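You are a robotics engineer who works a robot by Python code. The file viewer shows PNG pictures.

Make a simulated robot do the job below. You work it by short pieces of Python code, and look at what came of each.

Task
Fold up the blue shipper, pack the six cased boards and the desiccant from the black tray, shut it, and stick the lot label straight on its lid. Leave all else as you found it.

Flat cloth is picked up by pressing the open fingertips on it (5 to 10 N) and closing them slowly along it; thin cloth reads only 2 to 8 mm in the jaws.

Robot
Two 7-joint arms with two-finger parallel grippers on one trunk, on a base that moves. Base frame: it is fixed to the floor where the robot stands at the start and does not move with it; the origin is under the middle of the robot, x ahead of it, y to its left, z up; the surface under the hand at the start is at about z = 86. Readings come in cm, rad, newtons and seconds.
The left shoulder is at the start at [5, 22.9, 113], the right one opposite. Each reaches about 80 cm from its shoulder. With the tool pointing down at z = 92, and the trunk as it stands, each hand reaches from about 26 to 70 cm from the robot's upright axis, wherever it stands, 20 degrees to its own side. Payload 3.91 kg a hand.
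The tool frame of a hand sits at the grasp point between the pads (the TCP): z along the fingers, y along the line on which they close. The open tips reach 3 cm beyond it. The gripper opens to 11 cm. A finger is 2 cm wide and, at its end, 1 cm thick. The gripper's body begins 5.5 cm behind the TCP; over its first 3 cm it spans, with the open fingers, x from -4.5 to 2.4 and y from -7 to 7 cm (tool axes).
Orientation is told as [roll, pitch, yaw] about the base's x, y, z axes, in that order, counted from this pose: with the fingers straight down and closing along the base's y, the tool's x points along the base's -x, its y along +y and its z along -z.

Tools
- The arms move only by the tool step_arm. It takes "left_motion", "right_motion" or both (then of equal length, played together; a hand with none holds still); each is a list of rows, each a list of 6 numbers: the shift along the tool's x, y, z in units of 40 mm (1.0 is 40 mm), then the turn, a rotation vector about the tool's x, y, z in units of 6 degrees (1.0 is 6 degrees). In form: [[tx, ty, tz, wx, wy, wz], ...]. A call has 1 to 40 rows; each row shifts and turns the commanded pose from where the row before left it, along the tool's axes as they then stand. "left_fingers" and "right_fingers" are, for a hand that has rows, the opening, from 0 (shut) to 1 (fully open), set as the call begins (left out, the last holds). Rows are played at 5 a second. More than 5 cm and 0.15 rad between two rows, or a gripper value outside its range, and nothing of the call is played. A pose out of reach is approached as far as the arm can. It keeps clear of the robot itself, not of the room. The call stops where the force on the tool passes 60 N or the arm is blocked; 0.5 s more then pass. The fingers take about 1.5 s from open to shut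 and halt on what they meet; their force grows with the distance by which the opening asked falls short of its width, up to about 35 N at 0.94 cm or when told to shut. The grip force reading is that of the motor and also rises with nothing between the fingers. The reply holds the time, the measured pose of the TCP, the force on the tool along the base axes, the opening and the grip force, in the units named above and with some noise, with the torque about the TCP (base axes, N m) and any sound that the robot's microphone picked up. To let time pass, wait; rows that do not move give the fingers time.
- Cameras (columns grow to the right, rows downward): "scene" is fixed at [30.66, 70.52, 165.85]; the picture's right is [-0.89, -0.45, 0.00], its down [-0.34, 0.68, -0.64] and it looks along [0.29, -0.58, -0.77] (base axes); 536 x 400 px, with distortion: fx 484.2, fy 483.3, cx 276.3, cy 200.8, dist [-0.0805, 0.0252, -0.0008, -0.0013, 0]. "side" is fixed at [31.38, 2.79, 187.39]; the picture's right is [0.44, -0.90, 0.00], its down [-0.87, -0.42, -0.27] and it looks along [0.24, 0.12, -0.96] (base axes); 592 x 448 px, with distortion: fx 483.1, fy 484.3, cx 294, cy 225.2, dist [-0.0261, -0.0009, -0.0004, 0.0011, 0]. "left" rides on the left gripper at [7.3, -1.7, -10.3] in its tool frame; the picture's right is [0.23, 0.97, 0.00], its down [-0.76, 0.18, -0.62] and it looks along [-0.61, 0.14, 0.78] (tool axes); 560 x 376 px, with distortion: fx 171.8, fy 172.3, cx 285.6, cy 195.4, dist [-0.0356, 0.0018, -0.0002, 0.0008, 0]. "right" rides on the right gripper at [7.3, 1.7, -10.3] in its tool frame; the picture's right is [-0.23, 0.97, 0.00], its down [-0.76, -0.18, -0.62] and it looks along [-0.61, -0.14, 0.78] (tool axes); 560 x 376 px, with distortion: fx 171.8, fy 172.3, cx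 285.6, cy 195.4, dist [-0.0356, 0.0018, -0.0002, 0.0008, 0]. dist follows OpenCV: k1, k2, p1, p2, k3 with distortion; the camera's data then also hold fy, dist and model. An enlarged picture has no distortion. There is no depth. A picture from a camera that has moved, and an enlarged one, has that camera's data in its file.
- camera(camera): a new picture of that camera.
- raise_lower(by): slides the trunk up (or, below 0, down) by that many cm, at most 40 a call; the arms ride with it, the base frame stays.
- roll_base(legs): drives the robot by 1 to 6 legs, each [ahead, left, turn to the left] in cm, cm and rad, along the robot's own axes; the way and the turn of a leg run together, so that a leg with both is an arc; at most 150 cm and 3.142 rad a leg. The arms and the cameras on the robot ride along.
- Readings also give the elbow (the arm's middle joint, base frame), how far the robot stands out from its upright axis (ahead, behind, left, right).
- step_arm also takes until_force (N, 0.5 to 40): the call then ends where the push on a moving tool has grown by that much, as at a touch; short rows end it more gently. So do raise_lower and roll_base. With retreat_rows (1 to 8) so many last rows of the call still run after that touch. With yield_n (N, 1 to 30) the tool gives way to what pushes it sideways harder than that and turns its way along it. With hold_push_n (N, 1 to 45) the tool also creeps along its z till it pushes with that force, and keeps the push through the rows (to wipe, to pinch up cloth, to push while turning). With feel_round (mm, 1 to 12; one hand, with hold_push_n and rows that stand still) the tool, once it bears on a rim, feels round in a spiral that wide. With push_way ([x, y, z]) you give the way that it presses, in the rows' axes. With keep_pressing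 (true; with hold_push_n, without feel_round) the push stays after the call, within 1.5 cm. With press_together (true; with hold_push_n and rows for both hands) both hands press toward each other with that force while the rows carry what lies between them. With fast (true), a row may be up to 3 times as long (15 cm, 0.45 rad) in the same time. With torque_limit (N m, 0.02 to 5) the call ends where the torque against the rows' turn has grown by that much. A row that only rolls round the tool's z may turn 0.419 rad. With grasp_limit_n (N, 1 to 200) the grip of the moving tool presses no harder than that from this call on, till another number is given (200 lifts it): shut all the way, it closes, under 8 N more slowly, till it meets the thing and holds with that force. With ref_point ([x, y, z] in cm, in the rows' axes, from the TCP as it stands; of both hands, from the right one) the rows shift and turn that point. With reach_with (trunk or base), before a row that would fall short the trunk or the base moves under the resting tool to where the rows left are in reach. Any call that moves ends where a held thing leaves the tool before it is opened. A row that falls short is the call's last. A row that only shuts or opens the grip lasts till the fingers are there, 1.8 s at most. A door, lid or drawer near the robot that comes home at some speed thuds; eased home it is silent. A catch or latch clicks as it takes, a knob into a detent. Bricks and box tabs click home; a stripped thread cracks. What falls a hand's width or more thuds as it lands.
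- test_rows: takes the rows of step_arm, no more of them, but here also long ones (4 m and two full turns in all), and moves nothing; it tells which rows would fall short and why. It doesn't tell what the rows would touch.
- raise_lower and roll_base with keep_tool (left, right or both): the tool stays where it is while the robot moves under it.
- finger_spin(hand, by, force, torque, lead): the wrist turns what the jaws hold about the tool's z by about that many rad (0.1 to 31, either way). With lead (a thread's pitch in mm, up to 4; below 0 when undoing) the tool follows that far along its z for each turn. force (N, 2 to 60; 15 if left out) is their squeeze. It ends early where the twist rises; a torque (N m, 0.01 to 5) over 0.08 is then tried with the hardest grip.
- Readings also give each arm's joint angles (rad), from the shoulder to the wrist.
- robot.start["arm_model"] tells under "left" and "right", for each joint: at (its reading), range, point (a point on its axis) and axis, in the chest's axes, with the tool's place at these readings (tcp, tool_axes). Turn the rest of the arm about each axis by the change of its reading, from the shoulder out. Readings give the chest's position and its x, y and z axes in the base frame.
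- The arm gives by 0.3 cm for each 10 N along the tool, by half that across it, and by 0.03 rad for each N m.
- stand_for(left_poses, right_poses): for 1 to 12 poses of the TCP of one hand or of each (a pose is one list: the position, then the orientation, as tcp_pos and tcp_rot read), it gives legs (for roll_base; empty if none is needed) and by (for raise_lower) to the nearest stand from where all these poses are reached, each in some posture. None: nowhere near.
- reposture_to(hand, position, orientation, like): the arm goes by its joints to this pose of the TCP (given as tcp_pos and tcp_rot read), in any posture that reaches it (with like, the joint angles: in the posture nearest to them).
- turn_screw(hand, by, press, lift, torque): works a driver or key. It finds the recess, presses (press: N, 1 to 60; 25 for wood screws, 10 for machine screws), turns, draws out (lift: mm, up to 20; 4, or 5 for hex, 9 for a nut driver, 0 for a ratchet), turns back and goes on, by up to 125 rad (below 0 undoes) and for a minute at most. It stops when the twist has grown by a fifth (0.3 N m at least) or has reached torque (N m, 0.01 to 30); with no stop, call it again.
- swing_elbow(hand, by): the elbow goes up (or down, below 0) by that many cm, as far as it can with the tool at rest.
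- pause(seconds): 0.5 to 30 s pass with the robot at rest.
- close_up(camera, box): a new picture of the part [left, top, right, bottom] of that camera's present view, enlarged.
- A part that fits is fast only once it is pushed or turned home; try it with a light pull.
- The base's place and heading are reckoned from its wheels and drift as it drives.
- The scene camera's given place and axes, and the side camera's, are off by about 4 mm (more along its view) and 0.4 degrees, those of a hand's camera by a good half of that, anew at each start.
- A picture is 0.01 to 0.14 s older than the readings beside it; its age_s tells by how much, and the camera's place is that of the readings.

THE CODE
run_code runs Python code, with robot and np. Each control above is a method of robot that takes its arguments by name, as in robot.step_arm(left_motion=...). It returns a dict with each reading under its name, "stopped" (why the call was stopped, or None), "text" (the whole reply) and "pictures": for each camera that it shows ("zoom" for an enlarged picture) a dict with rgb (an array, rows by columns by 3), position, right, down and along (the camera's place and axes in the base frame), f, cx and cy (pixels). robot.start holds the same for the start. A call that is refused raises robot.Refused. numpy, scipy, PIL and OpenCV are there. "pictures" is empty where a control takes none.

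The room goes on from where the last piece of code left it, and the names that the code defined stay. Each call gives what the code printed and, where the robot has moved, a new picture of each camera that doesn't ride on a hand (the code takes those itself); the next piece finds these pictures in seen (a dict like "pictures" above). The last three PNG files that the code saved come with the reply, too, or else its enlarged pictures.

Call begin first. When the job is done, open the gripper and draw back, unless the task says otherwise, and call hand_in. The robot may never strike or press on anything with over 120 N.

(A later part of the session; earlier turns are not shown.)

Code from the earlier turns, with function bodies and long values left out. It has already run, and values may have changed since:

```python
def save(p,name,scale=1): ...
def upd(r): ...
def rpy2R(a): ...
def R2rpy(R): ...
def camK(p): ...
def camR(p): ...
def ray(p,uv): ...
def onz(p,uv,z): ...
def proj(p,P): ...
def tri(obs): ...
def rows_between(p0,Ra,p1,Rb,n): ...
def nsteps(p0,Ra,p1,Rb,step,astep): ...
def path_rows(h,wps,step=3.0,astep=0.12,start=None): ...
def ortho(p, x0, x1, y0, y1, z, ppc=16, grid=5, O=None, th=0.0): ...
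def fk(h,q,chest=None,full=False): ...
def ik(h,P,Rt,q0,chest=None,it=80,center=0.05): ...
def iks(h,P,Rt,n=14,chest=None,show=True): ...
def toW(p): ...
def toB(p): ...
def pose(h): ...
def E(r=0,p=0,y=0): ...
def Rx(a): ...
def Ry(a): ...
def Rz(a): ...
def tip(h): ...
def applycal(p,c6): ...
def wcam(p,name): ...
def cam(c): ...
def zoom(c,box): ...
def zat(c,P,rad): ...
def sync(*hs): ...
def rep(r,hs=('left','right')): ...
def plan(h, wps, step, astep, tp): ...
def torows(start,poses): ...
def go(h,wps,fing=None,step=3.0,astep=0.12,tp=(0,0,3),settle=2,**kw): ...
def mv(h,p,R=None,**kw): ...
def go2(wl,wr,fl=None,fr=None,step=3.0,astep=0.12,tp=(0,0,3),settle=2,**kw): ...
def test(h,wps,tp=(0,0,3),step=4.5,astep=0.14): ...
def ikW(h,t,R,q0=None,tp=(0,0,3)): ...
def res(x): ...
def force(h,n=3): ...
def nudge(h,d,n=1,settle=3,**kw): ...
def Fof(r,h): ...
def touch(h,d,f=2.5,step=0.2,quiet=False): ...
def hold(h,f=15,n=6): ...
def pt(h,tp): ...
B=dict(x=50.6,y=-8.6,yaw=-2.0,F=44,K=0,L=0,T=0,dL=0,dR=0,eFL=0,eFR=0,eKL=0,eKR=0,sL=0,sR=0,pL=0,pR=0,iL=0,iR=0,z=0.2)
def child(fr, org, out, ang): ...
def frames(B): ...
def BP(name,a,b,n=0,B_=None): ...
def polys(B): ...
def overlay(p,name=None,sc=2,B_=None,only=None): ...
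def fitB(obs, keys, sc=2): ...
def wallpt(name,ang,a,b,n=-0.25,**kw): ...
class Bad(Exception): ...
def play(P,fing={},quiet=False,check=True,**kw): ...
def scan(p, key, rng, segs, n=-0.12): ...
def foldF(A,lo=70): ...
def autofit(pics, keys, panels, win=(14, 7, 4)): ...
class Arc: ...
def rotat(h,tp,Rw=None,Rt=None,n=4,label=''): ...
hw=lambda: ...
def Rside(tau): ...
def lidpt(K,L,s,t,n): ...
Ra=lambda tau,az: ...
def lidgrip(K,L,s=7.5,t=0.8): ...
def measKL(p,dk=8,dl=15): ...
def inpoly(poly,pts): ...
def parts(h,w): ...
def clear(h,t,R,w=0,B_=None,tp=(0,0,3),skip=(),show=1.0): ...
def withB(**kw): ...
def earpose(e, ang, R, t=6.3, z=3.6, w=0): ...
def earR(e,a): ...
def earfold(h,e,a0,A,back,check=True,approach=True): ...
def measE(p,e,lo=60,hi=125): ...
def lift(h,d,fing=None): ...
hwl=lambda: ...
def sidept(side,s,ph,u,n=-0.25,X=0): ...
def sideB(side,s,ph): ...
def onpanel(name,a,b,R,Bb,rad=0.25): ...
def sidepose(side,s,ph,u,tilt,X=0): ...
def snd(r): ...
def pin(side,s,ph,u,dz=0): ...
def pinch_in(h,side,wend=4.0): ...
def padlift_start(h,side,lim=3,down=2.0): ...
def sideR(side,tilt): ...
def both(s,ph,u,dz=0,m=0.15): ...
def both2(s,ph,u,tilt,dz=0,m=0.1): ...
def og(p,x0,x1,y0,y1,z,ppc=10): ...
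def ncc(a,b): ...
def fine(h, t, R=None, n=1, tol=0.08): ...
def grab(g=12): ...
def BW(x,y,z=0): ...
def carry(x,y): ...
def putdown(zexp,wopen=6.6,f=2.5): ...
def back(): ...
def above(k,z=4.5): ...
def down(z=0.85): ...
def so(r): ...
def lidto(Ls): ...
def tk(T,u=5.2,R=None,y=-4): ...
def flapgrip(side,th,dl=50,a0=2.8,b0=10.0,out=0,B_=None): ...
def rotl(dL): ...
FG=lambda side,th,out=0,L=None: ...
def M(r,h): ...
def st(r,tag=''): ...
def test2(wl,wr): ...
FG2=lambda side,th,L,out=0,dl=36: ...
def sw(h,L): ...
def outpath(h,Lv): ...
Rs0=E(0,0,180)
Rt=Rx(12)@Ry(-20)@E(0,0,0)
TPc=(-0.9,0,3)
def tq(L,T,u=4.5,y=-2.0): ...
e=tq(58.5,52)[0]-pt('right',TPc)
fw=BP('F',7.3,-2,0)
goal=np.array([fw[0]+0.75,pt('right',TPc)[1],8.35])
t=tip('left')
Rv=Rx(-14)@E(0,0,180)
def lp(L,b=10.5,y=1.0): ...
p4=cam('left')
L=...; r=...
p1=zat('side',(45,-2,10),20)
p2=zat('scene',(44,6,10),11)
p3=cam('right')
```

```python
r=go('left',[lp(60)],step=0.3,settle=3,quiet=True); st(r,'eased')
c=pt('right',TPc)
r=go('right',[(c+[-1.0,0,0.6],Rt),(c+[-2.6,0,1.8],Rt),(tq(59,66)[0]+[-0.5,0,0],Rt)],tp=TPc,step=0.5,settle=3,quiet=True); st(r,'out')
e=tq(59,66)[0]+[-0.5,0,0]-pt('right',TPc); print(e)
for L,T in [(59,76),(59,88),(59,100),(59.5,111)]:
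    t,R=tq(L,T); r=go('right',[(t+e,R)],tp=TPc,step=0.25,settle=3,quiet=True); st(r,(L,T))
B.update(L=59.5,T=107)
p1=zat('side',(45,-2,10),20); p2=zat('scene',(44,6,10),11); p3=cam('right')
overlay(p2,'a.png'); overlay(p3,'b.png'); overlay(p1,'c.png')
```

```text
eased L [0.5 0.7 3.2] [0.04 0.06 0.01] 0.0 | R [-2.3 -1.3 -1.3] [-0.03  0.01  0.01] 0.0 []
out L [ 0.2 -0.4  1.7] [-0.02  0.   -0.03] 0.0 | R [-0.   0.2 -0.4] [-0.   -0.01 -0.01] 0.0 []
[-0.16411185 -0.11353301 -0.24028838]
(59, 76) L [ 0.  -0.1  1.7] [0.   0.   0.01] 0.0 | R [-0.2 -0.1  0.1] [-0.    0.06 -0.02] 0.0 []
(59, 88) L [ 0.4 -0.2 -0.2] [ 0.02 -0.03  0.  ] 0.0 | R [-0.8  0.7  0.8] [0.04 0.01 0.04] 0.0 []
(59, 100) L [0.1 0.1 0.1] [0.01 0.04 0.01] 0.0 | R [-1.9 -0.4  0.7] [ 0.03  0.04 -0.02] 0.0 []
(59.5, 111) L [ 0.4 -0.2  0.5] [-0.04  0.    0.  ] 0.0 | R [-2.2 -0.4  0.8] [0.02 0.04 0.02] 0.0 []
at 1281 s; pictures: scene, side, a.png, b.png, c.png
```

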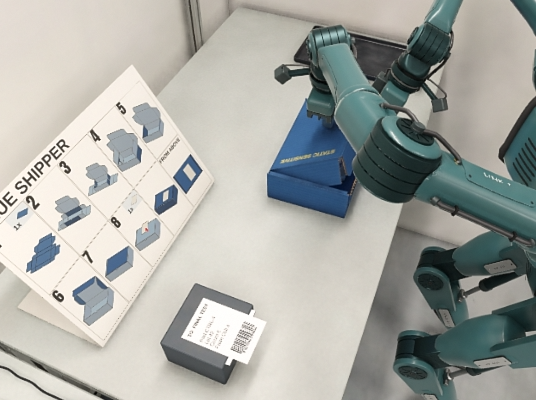

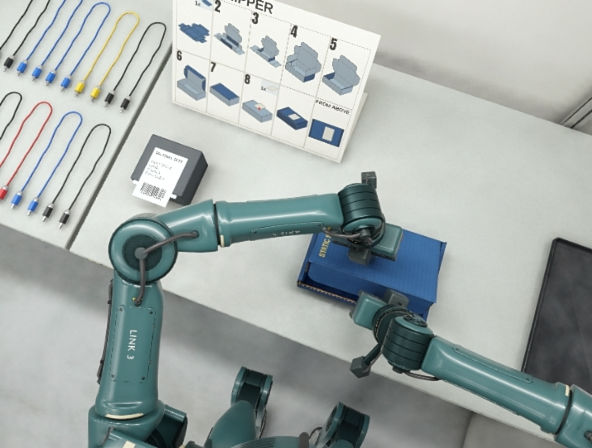

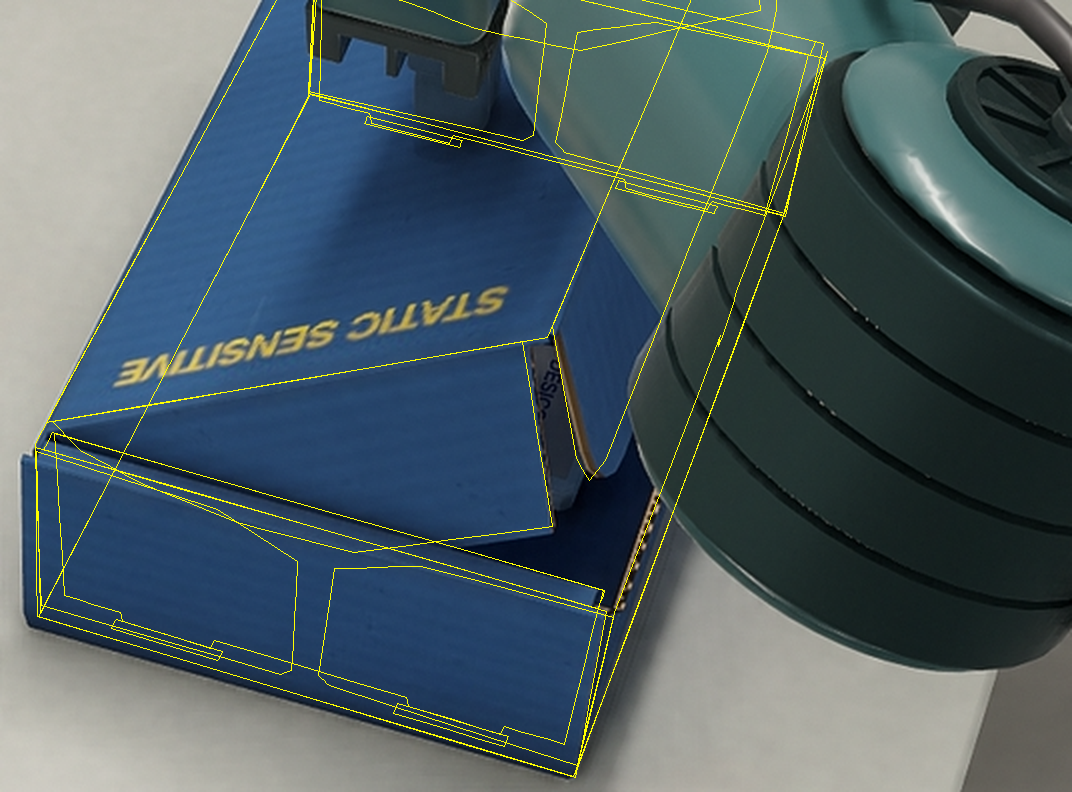

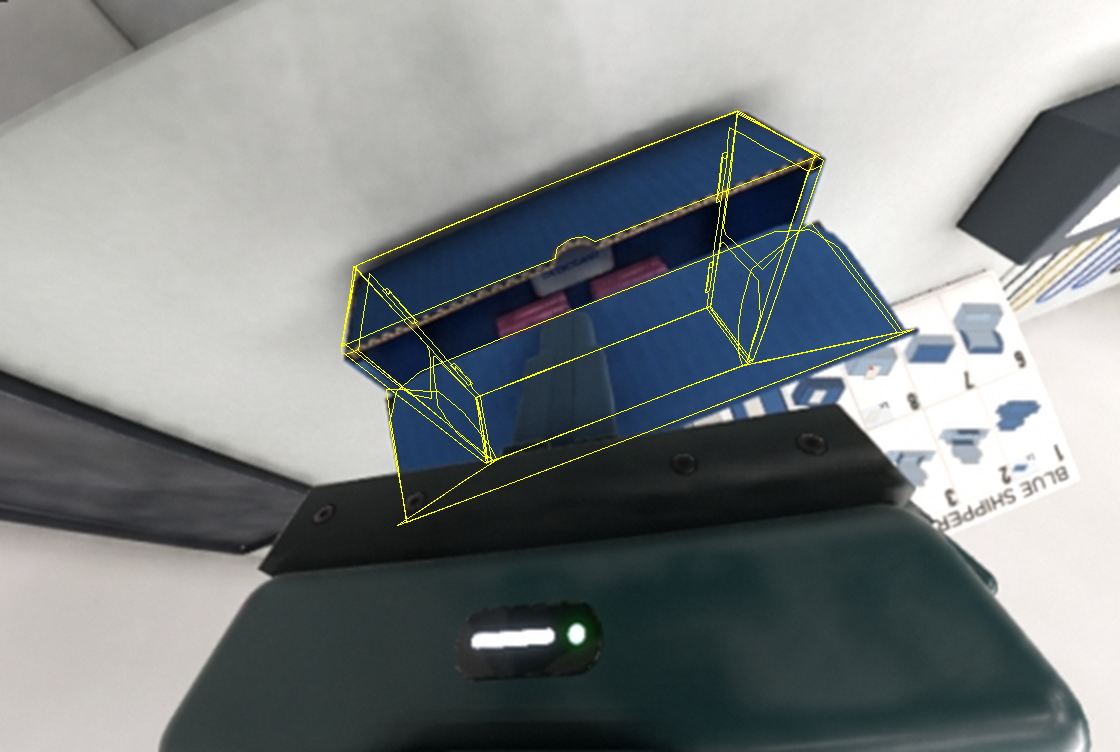

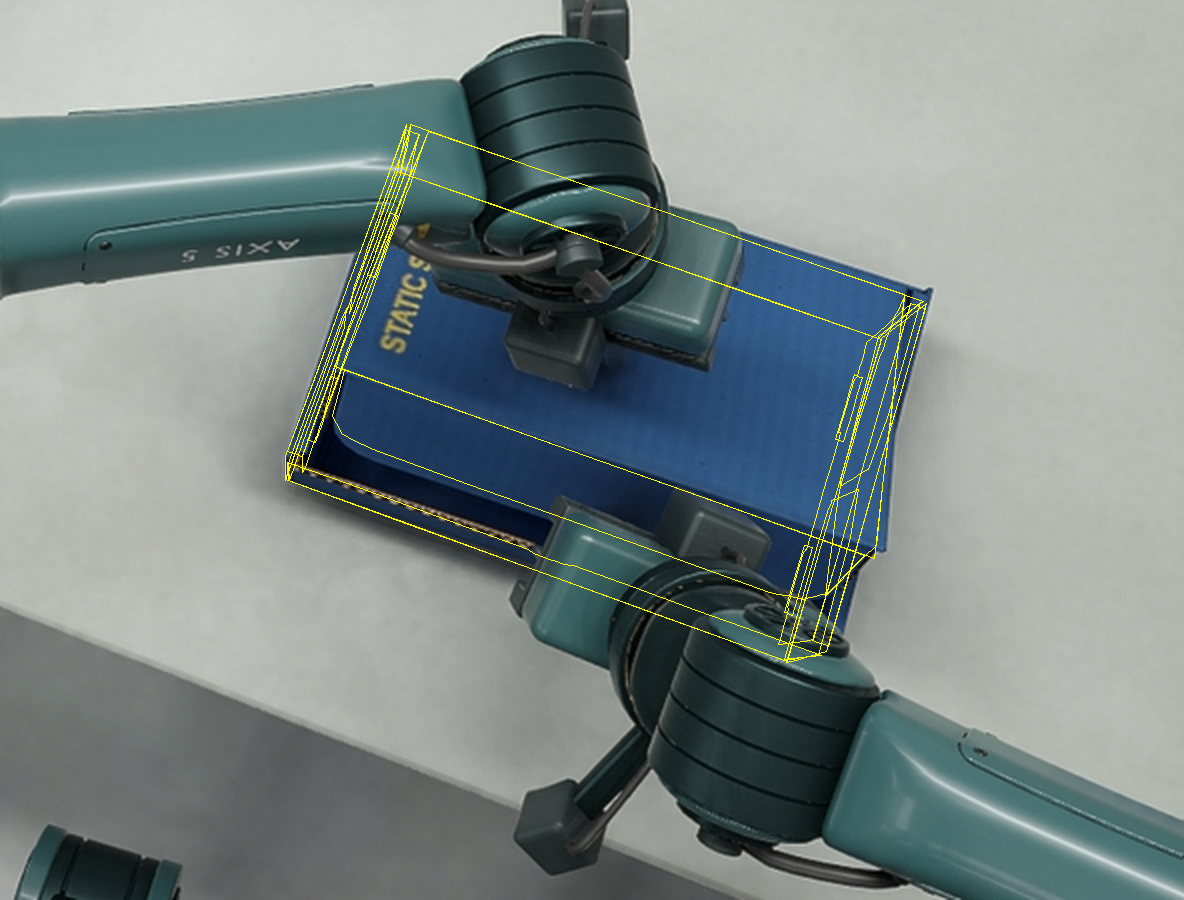

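```python
def both_to(L,T,dL=1.0):
    t,R=tq(L,T); tr=t+e+R@(np.array([0,0,3.])-np.array(TPc))
    r=go2([lp(L+dL)+(3,)],[(tr,R,3)],settle=3,quiet=True); st(r,(L,T)); return r
for L,T in [(61.5,113),(63.5,114),(65.5,114)]:
    r=both_to(L,T)
    if max(np.linalg.norm(Fof(r,h)) for h in('left','right'))>8: break
B.update(L=L,T=106)
p1=zat('side',(45,-2,10),20); p2=zat('scene',(44,6,10),11); p3=cam('right')
overlay(p2,'a.png'); save(p3,'b.png',2); save(p1,'c.png',2)
```

```text
(61.5, 113) L [-0.2 -0.7  1.8] [-0.02  0.05 -0.03] 0.0 | R [-2.   0.1  0.4] [ 0.01  0.04 -0.01] 0.0 []
(63.5, 114) L [1.  0.3 1.4] [-0.02 -0.02  0.  ] 0.0 | R [-2.1 -0.1  0.7] [ 0.03 -0.01  0.  ] 0.0 []
(65.5, 114) L [1.  0.1 1.3] [-0.01  0.01  0.01] 0.0 | R [-2.8 -0.1  0.8] [-0.03  0.06  0.01] 0.0 []
at 1285 s; pictures: scene, side, a.png, b.png, c.png
```

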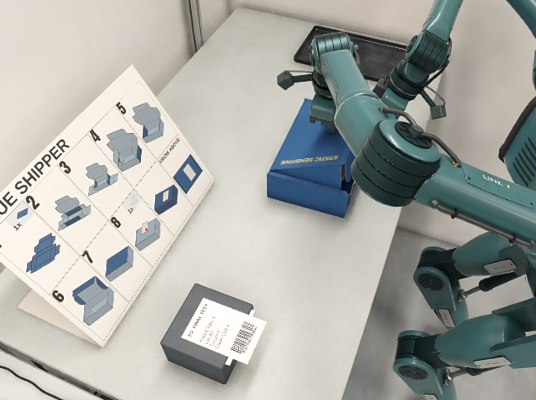

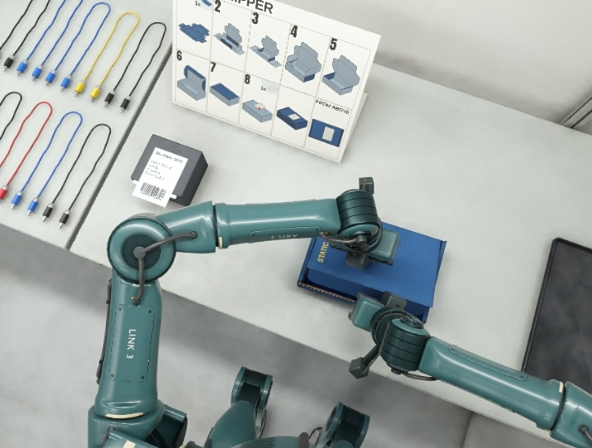

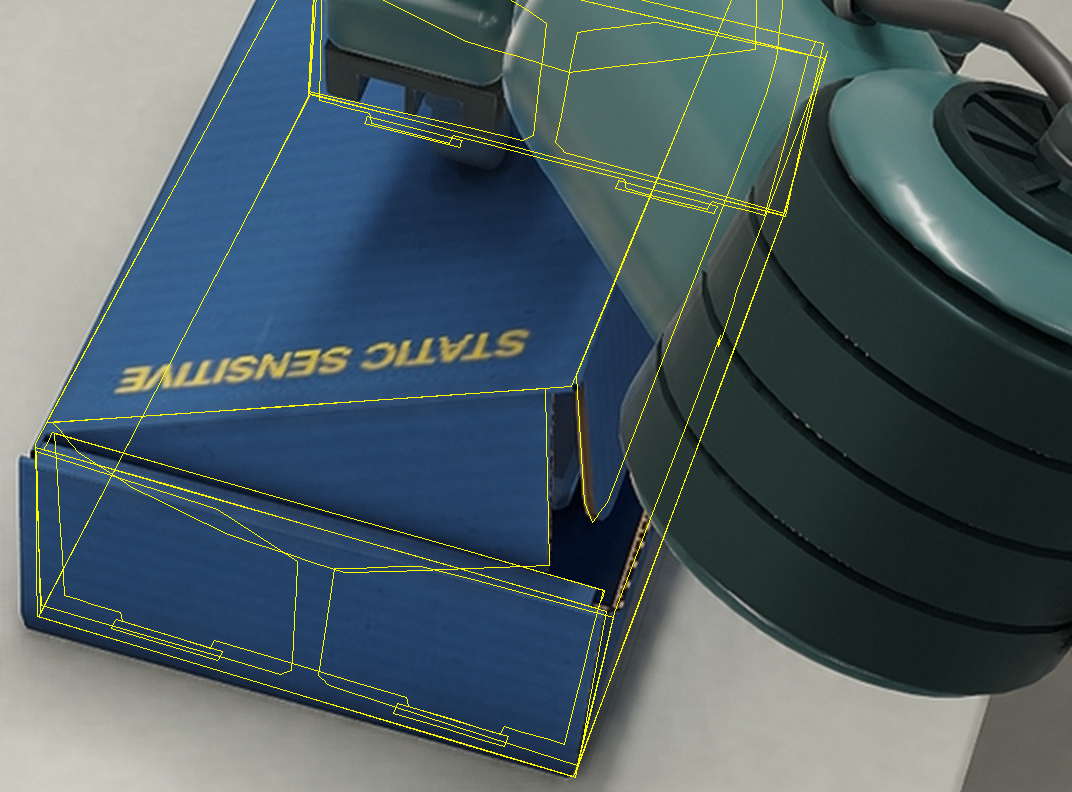

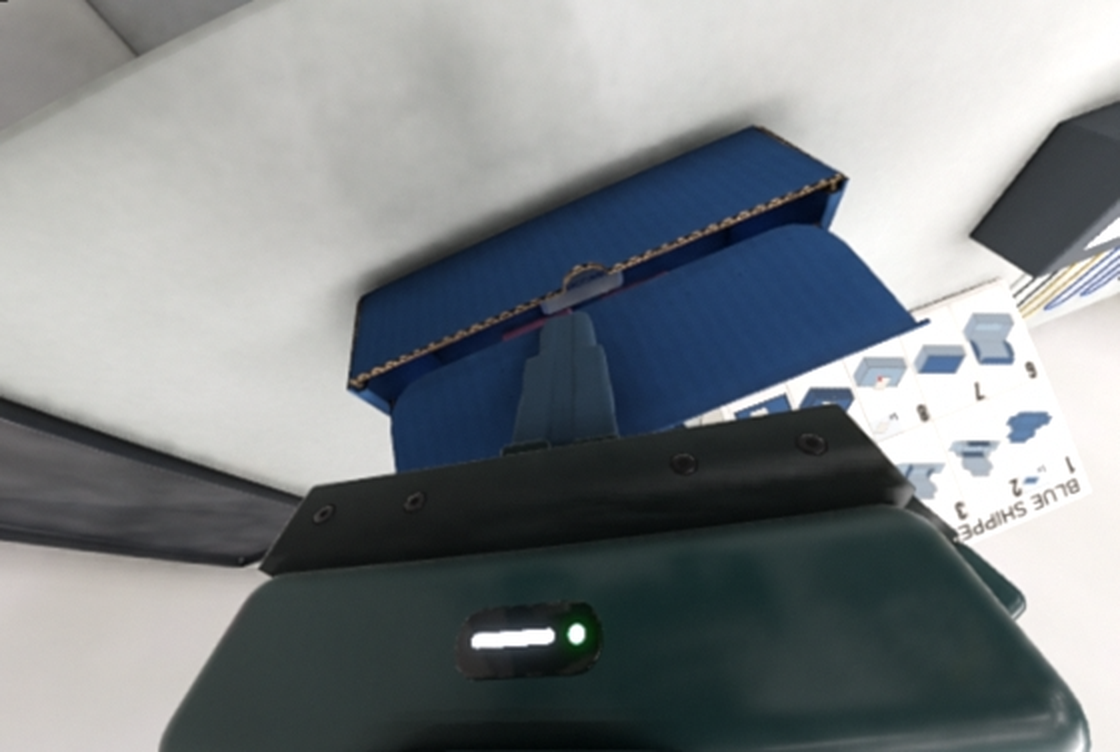

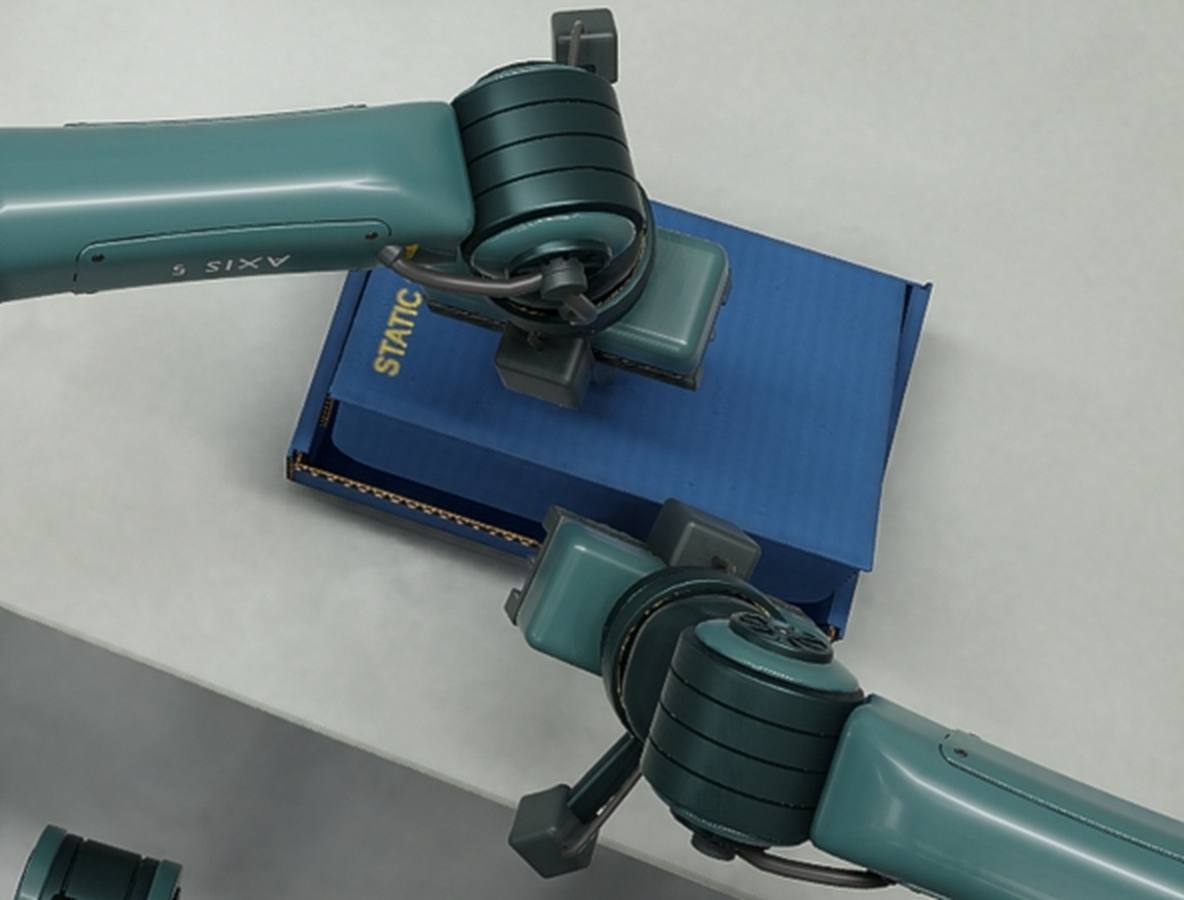

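```python
for L,T in [(67.5,113),(69.5,112),(71,111)]:
    r=both_to(L,T)
    if max(np.linalg.norm(Fof(r,h)) for h in('left','right'))>8: raise Bad('force')
for L in (74,76.5):
    r=go('left',[lp(L)],step=0.2,settle=3,quiet=True); st(r,L)
    if max(np.linalg.norm(Fof(r,h)) for h in('left','right'))>9: raise Bad('force')
save(cam('right'),'a.png',2)
c=pt('right',TPc)
r=go('right',[(c+[-1.2,0,0.3],Rt,6),(c+[-4,0,1.5],Rt)],tp=TPc,settle=3,quiet=True); st(r,'away')
p1=zat('side',(45,-2,10),20); p3=cam('right')
save(p3,'b.png',2); save(p1,'c.png',2)
```

```text
(67.5, 113) L [ 0.7 -0.2  1.6] [-0.01 -0.03 -0.01] 0.0 | R [-1.9 -0.2  0.2] [ 0.01  0.02 -0.02] 0.0 []
(69.5, 112) L [ 1.2 -0.3  1.3] [ 0.    0.   -0.01] 0.0 | R [-1.8  0.3  0. ] [-0.02  0.06  0.01] 0.0 []
(71, 111) L [ 1.8 -1.   1.3] [-0.06 -0.04  0.02] 0.0 | R [-1.5 -0.2  0.3] [0.   0.01 0.04] 0.0 []
74 L [2.2 0.9 1.4] [-0.   -0.02 -0.01] 0.0 | R [-2.1  0.2 -0.2] [-0.02  0.02  0.  ] 0.0 []
76.5 L [ 1.4 -0.3  1.5] [-0.   -0.01  0.01] 0.0 | R [-2.5 -0.2  0.4] [0.03 0.08 0.03] 0.0 []
away L [-0.   0.1  1.6] [-0.01 -0.03  0.01] 0.0 | R [-0.1  0.2  0.1] [ 0.01  0.01 -0.01] 0.0 []
at 1293 s; pictures: scene, side, a.png, b.png, c.png
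```

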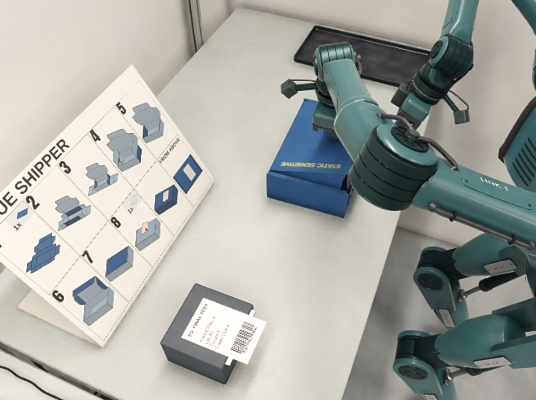

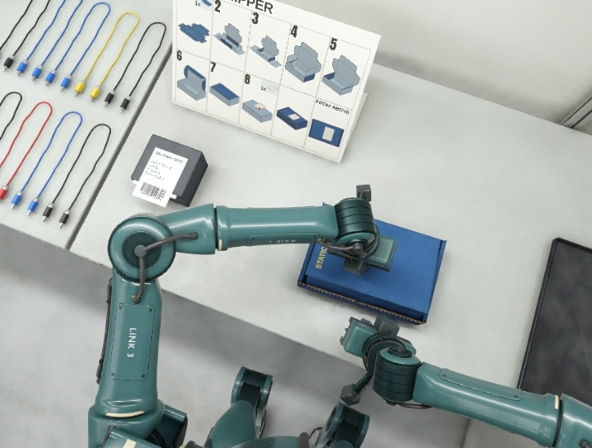

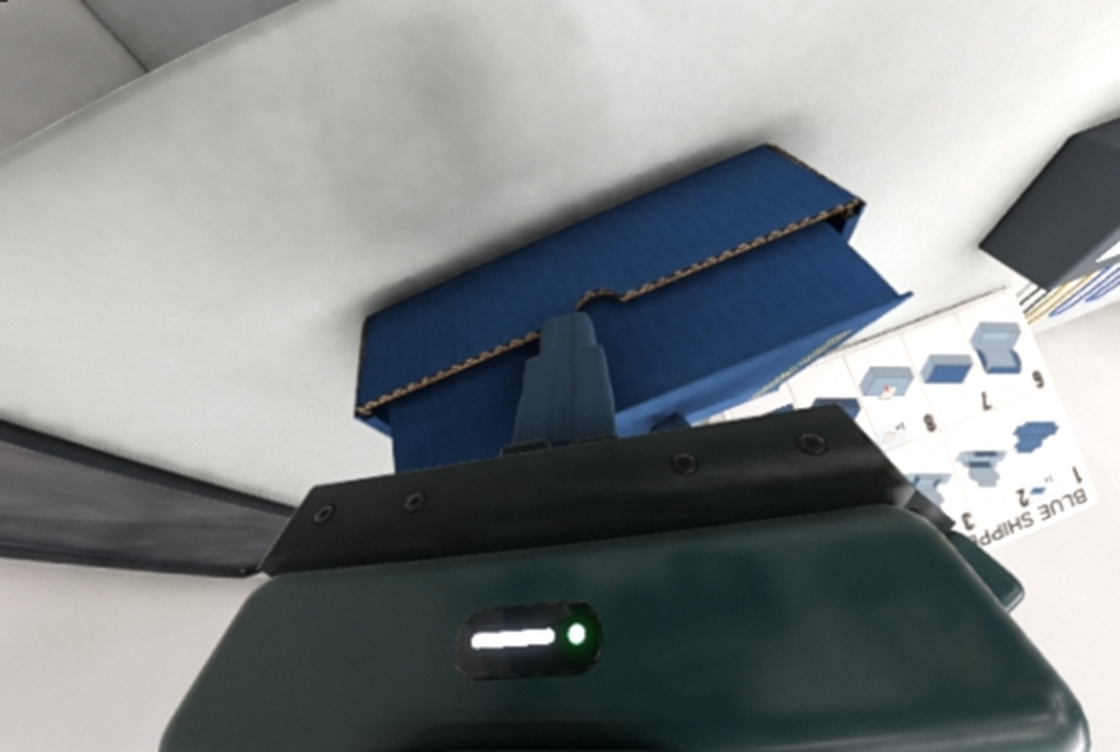

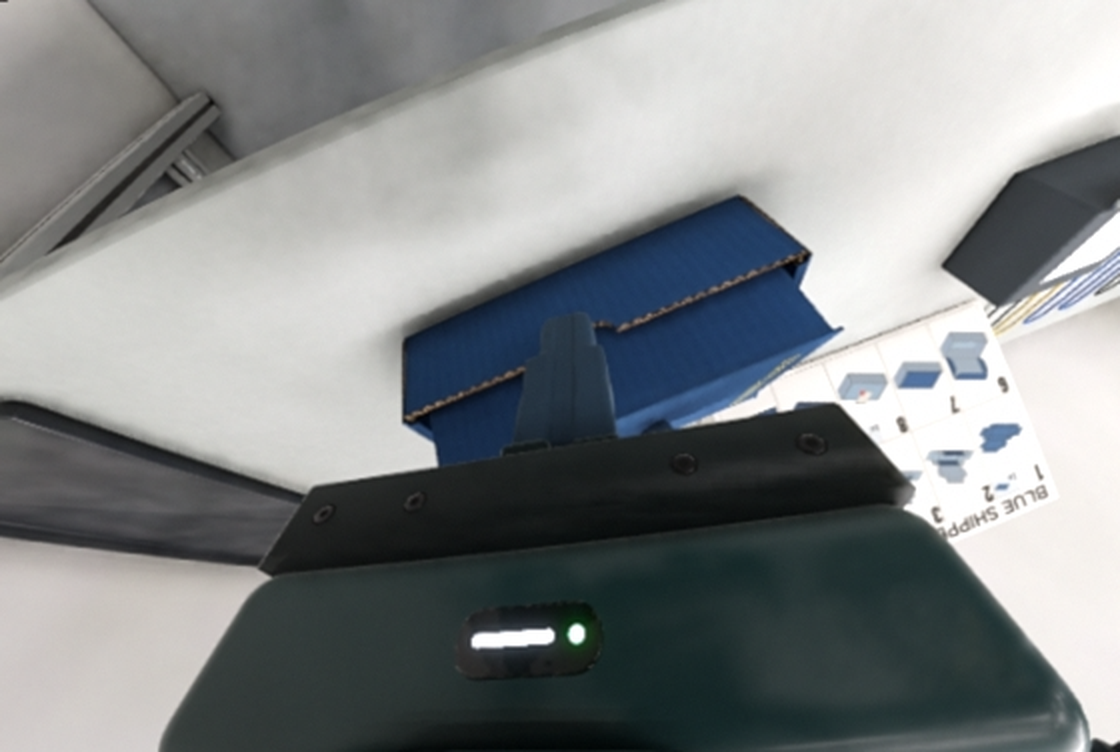

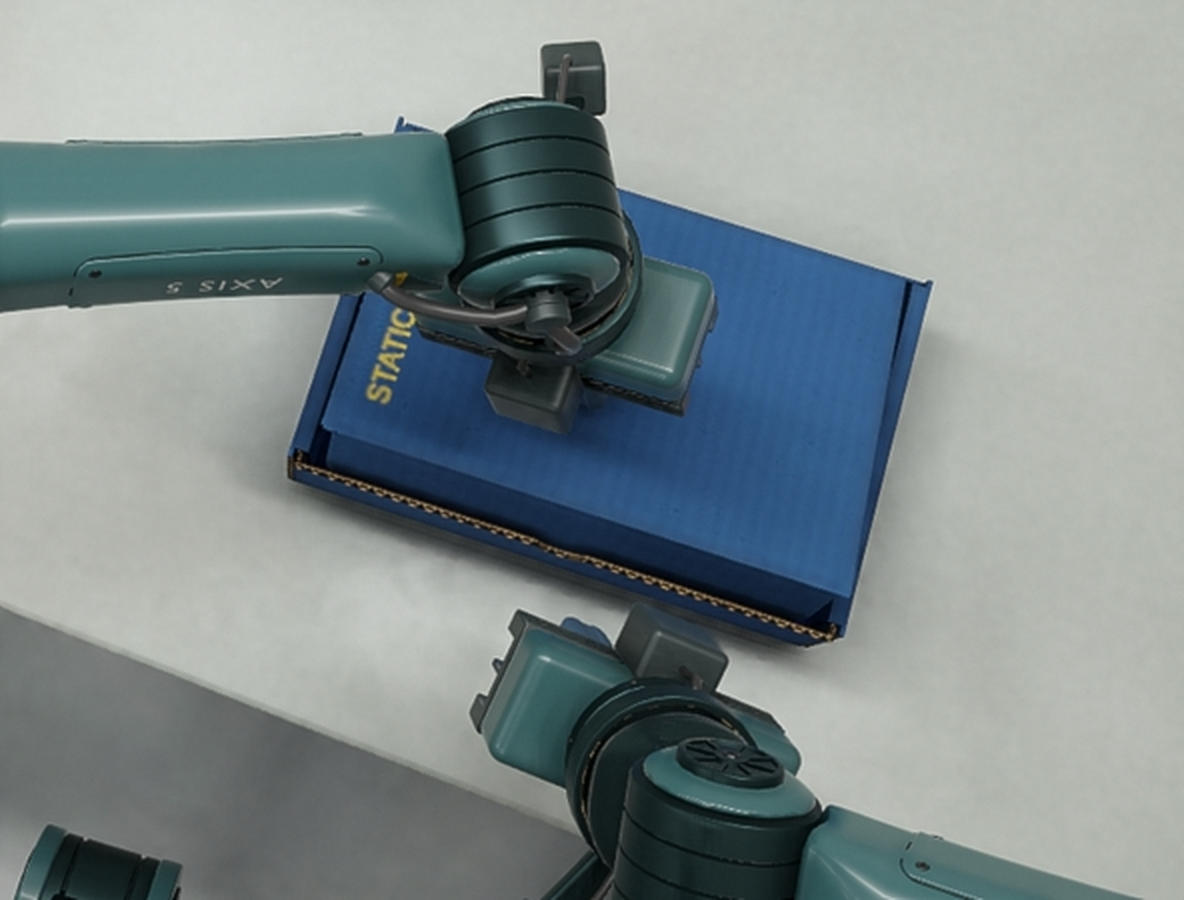

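```python
for L in (80,83,86,88.5,90.5,92,93.5,95):
    r=go('left',[lp(L)],step=0.2,settle=3,quiet=True); st(r,(L,tip('left').round(2)))
    if np.linalg.norm(Fof(r,'left'))>7: break
p1=zat('side',(49,-2,8),18); p3=cam('right'); p2=zat('scene',(48,4,8),13)
save(p3,'b.png',2); save(p1,'c.png',2); save(p2,'a.png',2)
```

```text
(80, array([47.5 , -0.83, 10.18])) L [1.  0.6 2.2] [ 0.01 -0.01 -0.02] 0.0 | R [-0.5  0.2 -0.3] [-0.02  0.03  0.07] 0.0 []
(83, array([47.32, -0.95,  9.72])) L [ 0.7 -0.2  2.3] [-0.01 -0.04  0.02] 0.0 | R [0.  0.2 0.1] [-0.01  0.02  0.03] 0.0 []
(86, array([47.34, -1.01,  9.21])) L [ 0.3 -2.4  2.2] [-0.08  0.03  0.06] 0.0 | R [ 0.  -0.2 -0.1] [ 0.    0.02 -0.01] 0.0 []
(88.5, array([47.06, -0.8 ,  8.55])) L [ 1.  -2.2  2.2] [-0.07 -0.01  0.05] 0.0 | R [-0.1 -0.5 -0.1] [ 0.02 -0.03 -0.03] 0.0 []
(90.5, array([47.1 , -0.89,  8.2 ])) L [-0.3 -0.7  2.2] [-0.01  0.02  0.02] 0.0 | R [-0.5  0.1  0.3] [-0.01  0.01 -0.01] 0.0 []
(92, array([47.08, -0.83,  7.9 ])) L [-0.1 -0.7  2.2] [ 0.    0.04 -0.01] 0.0 | R [ 0.4 -0.1 -0.2] [0. 0. 0.] 0.0 []
(93.5, array([47.11, -0.83,  7.69])) L [ 0.1 -0.4  2.5] [ 0.03 -0.01  0.02] 0.0 | R [-0.2  0.2 -0.3] [0.01 0.01 0.01] 0.0 []
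(95, array([47.12, -0.89,  7.53])) L [-0.1  0.5  2.3] [ 0.01 -0.03  0.  ] 0.0 | R [-0.1  0.4  0.2] [-0.02 -0.01 -0.02] 0.0 []
at 1303 s; pictures: scene, side, b.png, c.png, a.png
```

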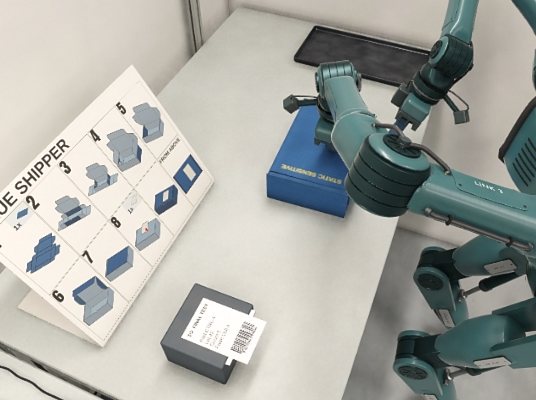

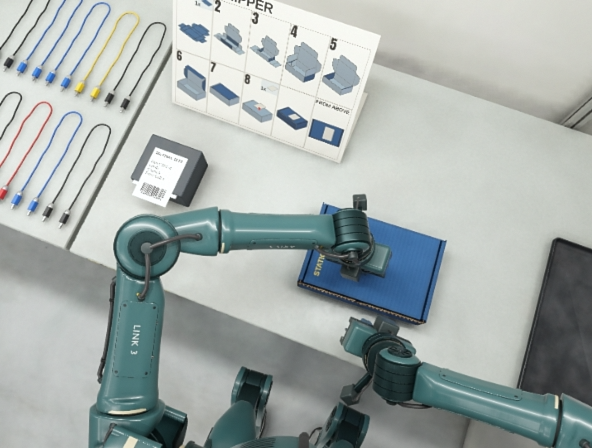

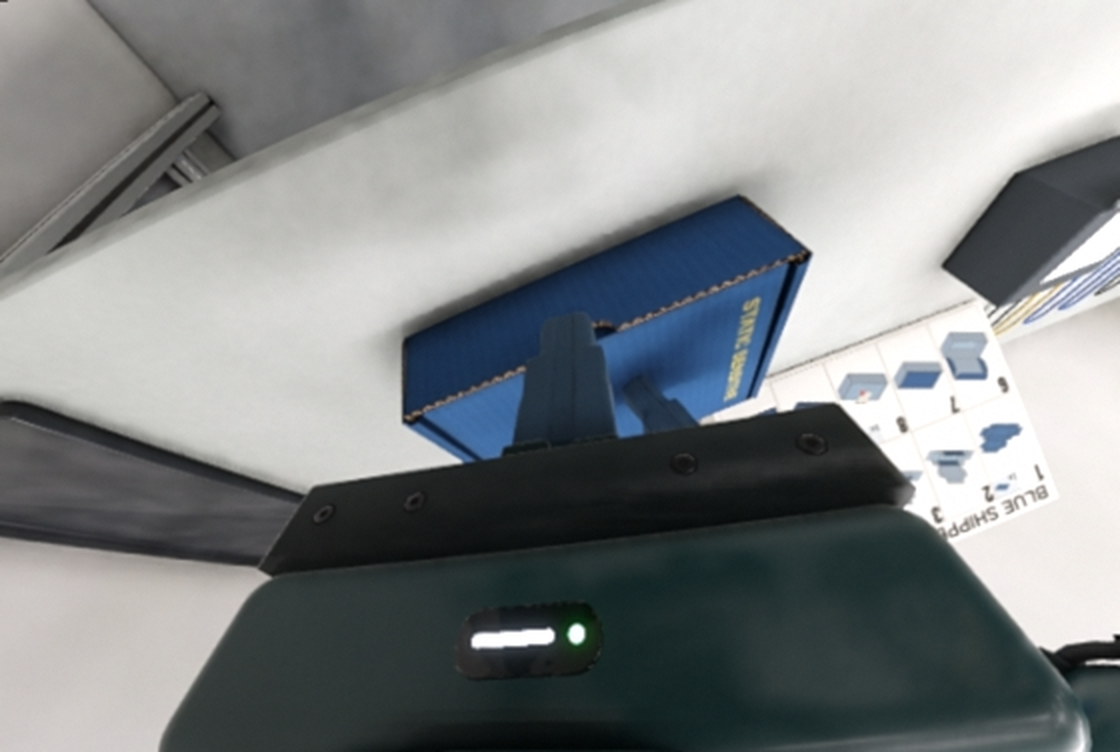

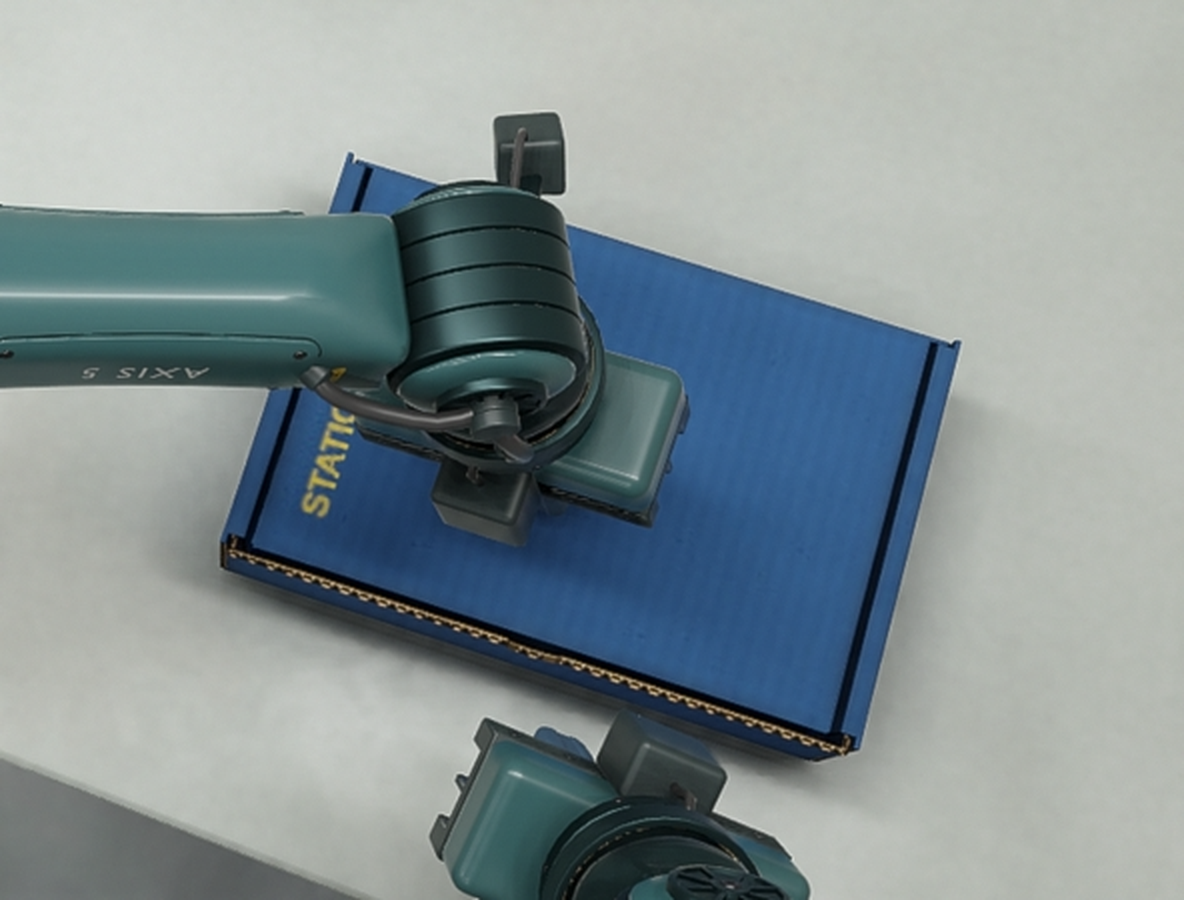

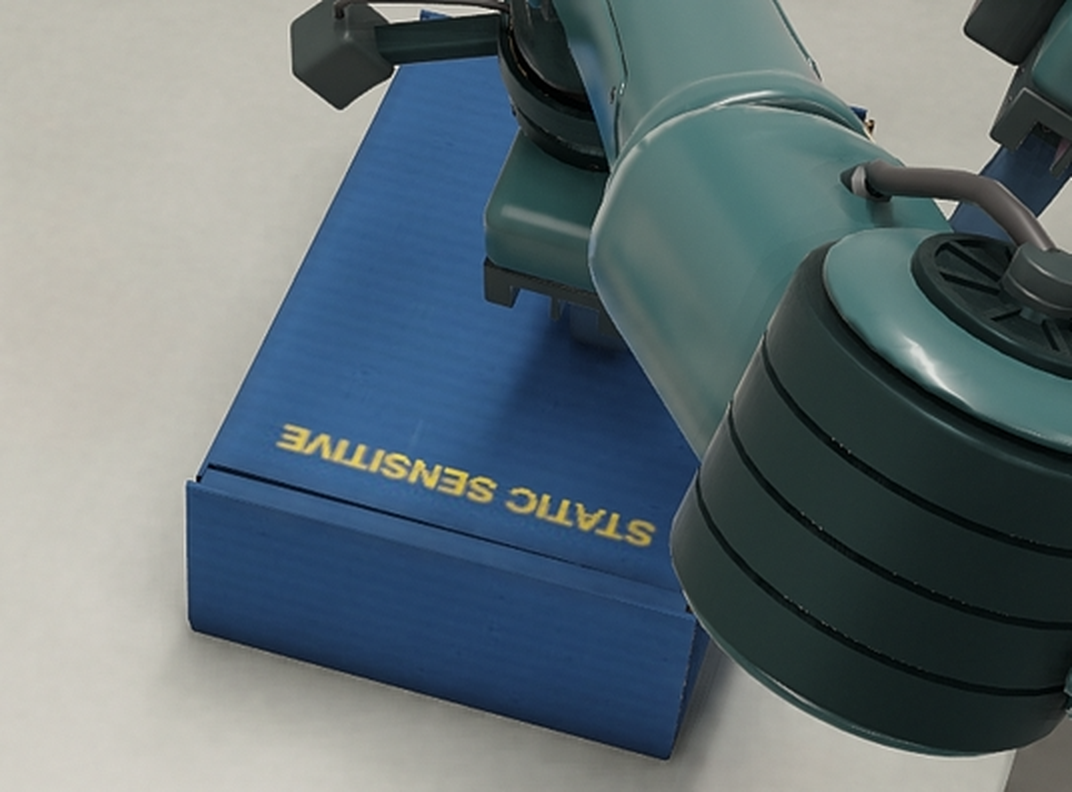

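```python
for i in range(5):
    r=nudge('left',[0,0,-0.15],1); st(r,tip('left').round(2))
    if Fof(r,'left')[2]>4.5: break
r=robot.pause(seconds=2); upd(r)
for i in range(8):
    r=nudge('left',[0,0,0.25],1); st(r,tip('left').round(2))
t=tip('left'); r=go('left',[(t+[0,0,5],None),([45,22,20],E(0,0,180))],quiet=True)
B.update(x=49.2,y=-2,yaw=2,L=89,T=90,dL=90,dR=90)
p1=zat('side',(49,-2,8),18); p3=cam('right'); p2=zat('scene',(48,0,8),16); p4=cam('left')
autofit([p1,p2,p3,p4],['x','y','yaw'],['sL','sR','F','K'])
save(p3,'b.png',2); save(p1,'c.png',2); overlay(p2,'a.png')
```

```text
[47.19 -0.89  7.42] L [-1.   1.7  4.4] [0.04 0.03 0.01] 0.0 | R [-0.1  0.4 -0.1] [-0.02  0.03 -0.01] 0.0 []
[47.19 -0.89  7.39] L [-1.1  2.1  6.6] [0.07 0.04 0.01] 0.0 | R [0.4 0.3 0. ] [ 0.03  0.02 -0.01] 0.0 []
[47.18 -0.9   7.43] L [-0.2  0.4  3.6] [ 0.02 -0.02 -0.02] 0.0 | R [0.6 0.3 0. ] [-0.   -0.02 -0.03] 0.0 []
[47.16 -0.77  7.46] L [-0.   0.1  0.2] [ 0.02 -0.01  0.01] 0.0 | R [-0.3 -0.3  0.1] [-0.02 -0.01  0.  ] 0.0 []
[47.19 -0.9   7.84] L [0.2 0.1 0.8] [-0.02 -0.01 -0.01] 0.0 | R [ 0.4 -0.2 -0.2] [ 0.01 -0.01  0.  ] 0.0 []
[47.14 -0.89  8.07] L [-0.2  0.1 -0.3] [-0.02  0.    0.01] 0.0 | R [-0.   0.3 -0.2] [0.   0.01 0.01] 0.0 []
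[47.32 -0.85  8.23] L [ 0.3 -0.3 -0. ] [ 0.02 -0.02 -0.03] 0.0 | R [ 0.3 -0.1  0.2] [-0.02  0.01 -0.01] 0.0 []
[47.18 -0.9   8.48] L [ 0.1  0.1 -0.2] [ 0.01 -0.    0.03] 0.0 | R [ 0.3 -0.  -0.1] [0.02 0.01 0.  ] 0.0 []
[47.06 -0.8   8.75] L [0.1 0.2 0.2] [-0.02  0.04 -0.04] 0.0 | R [-0.1  0.3 -0.1] [0.01 0.01 0.03] 0.0 []
[47.05 -0.81  8.96] L [0.2 0.  0.2] [0.01 0.02 0.03] 0.0 | R [-0.  -0.1 -0.5] [-0.03  0.02  0.01] 0.0 []
{'x': 49.48, 'y': -1.72, 'yaw': 3.0} n 515 med px 1.51
at 1317 s; pictures: scene, side, b.png, c.png, a.png
```

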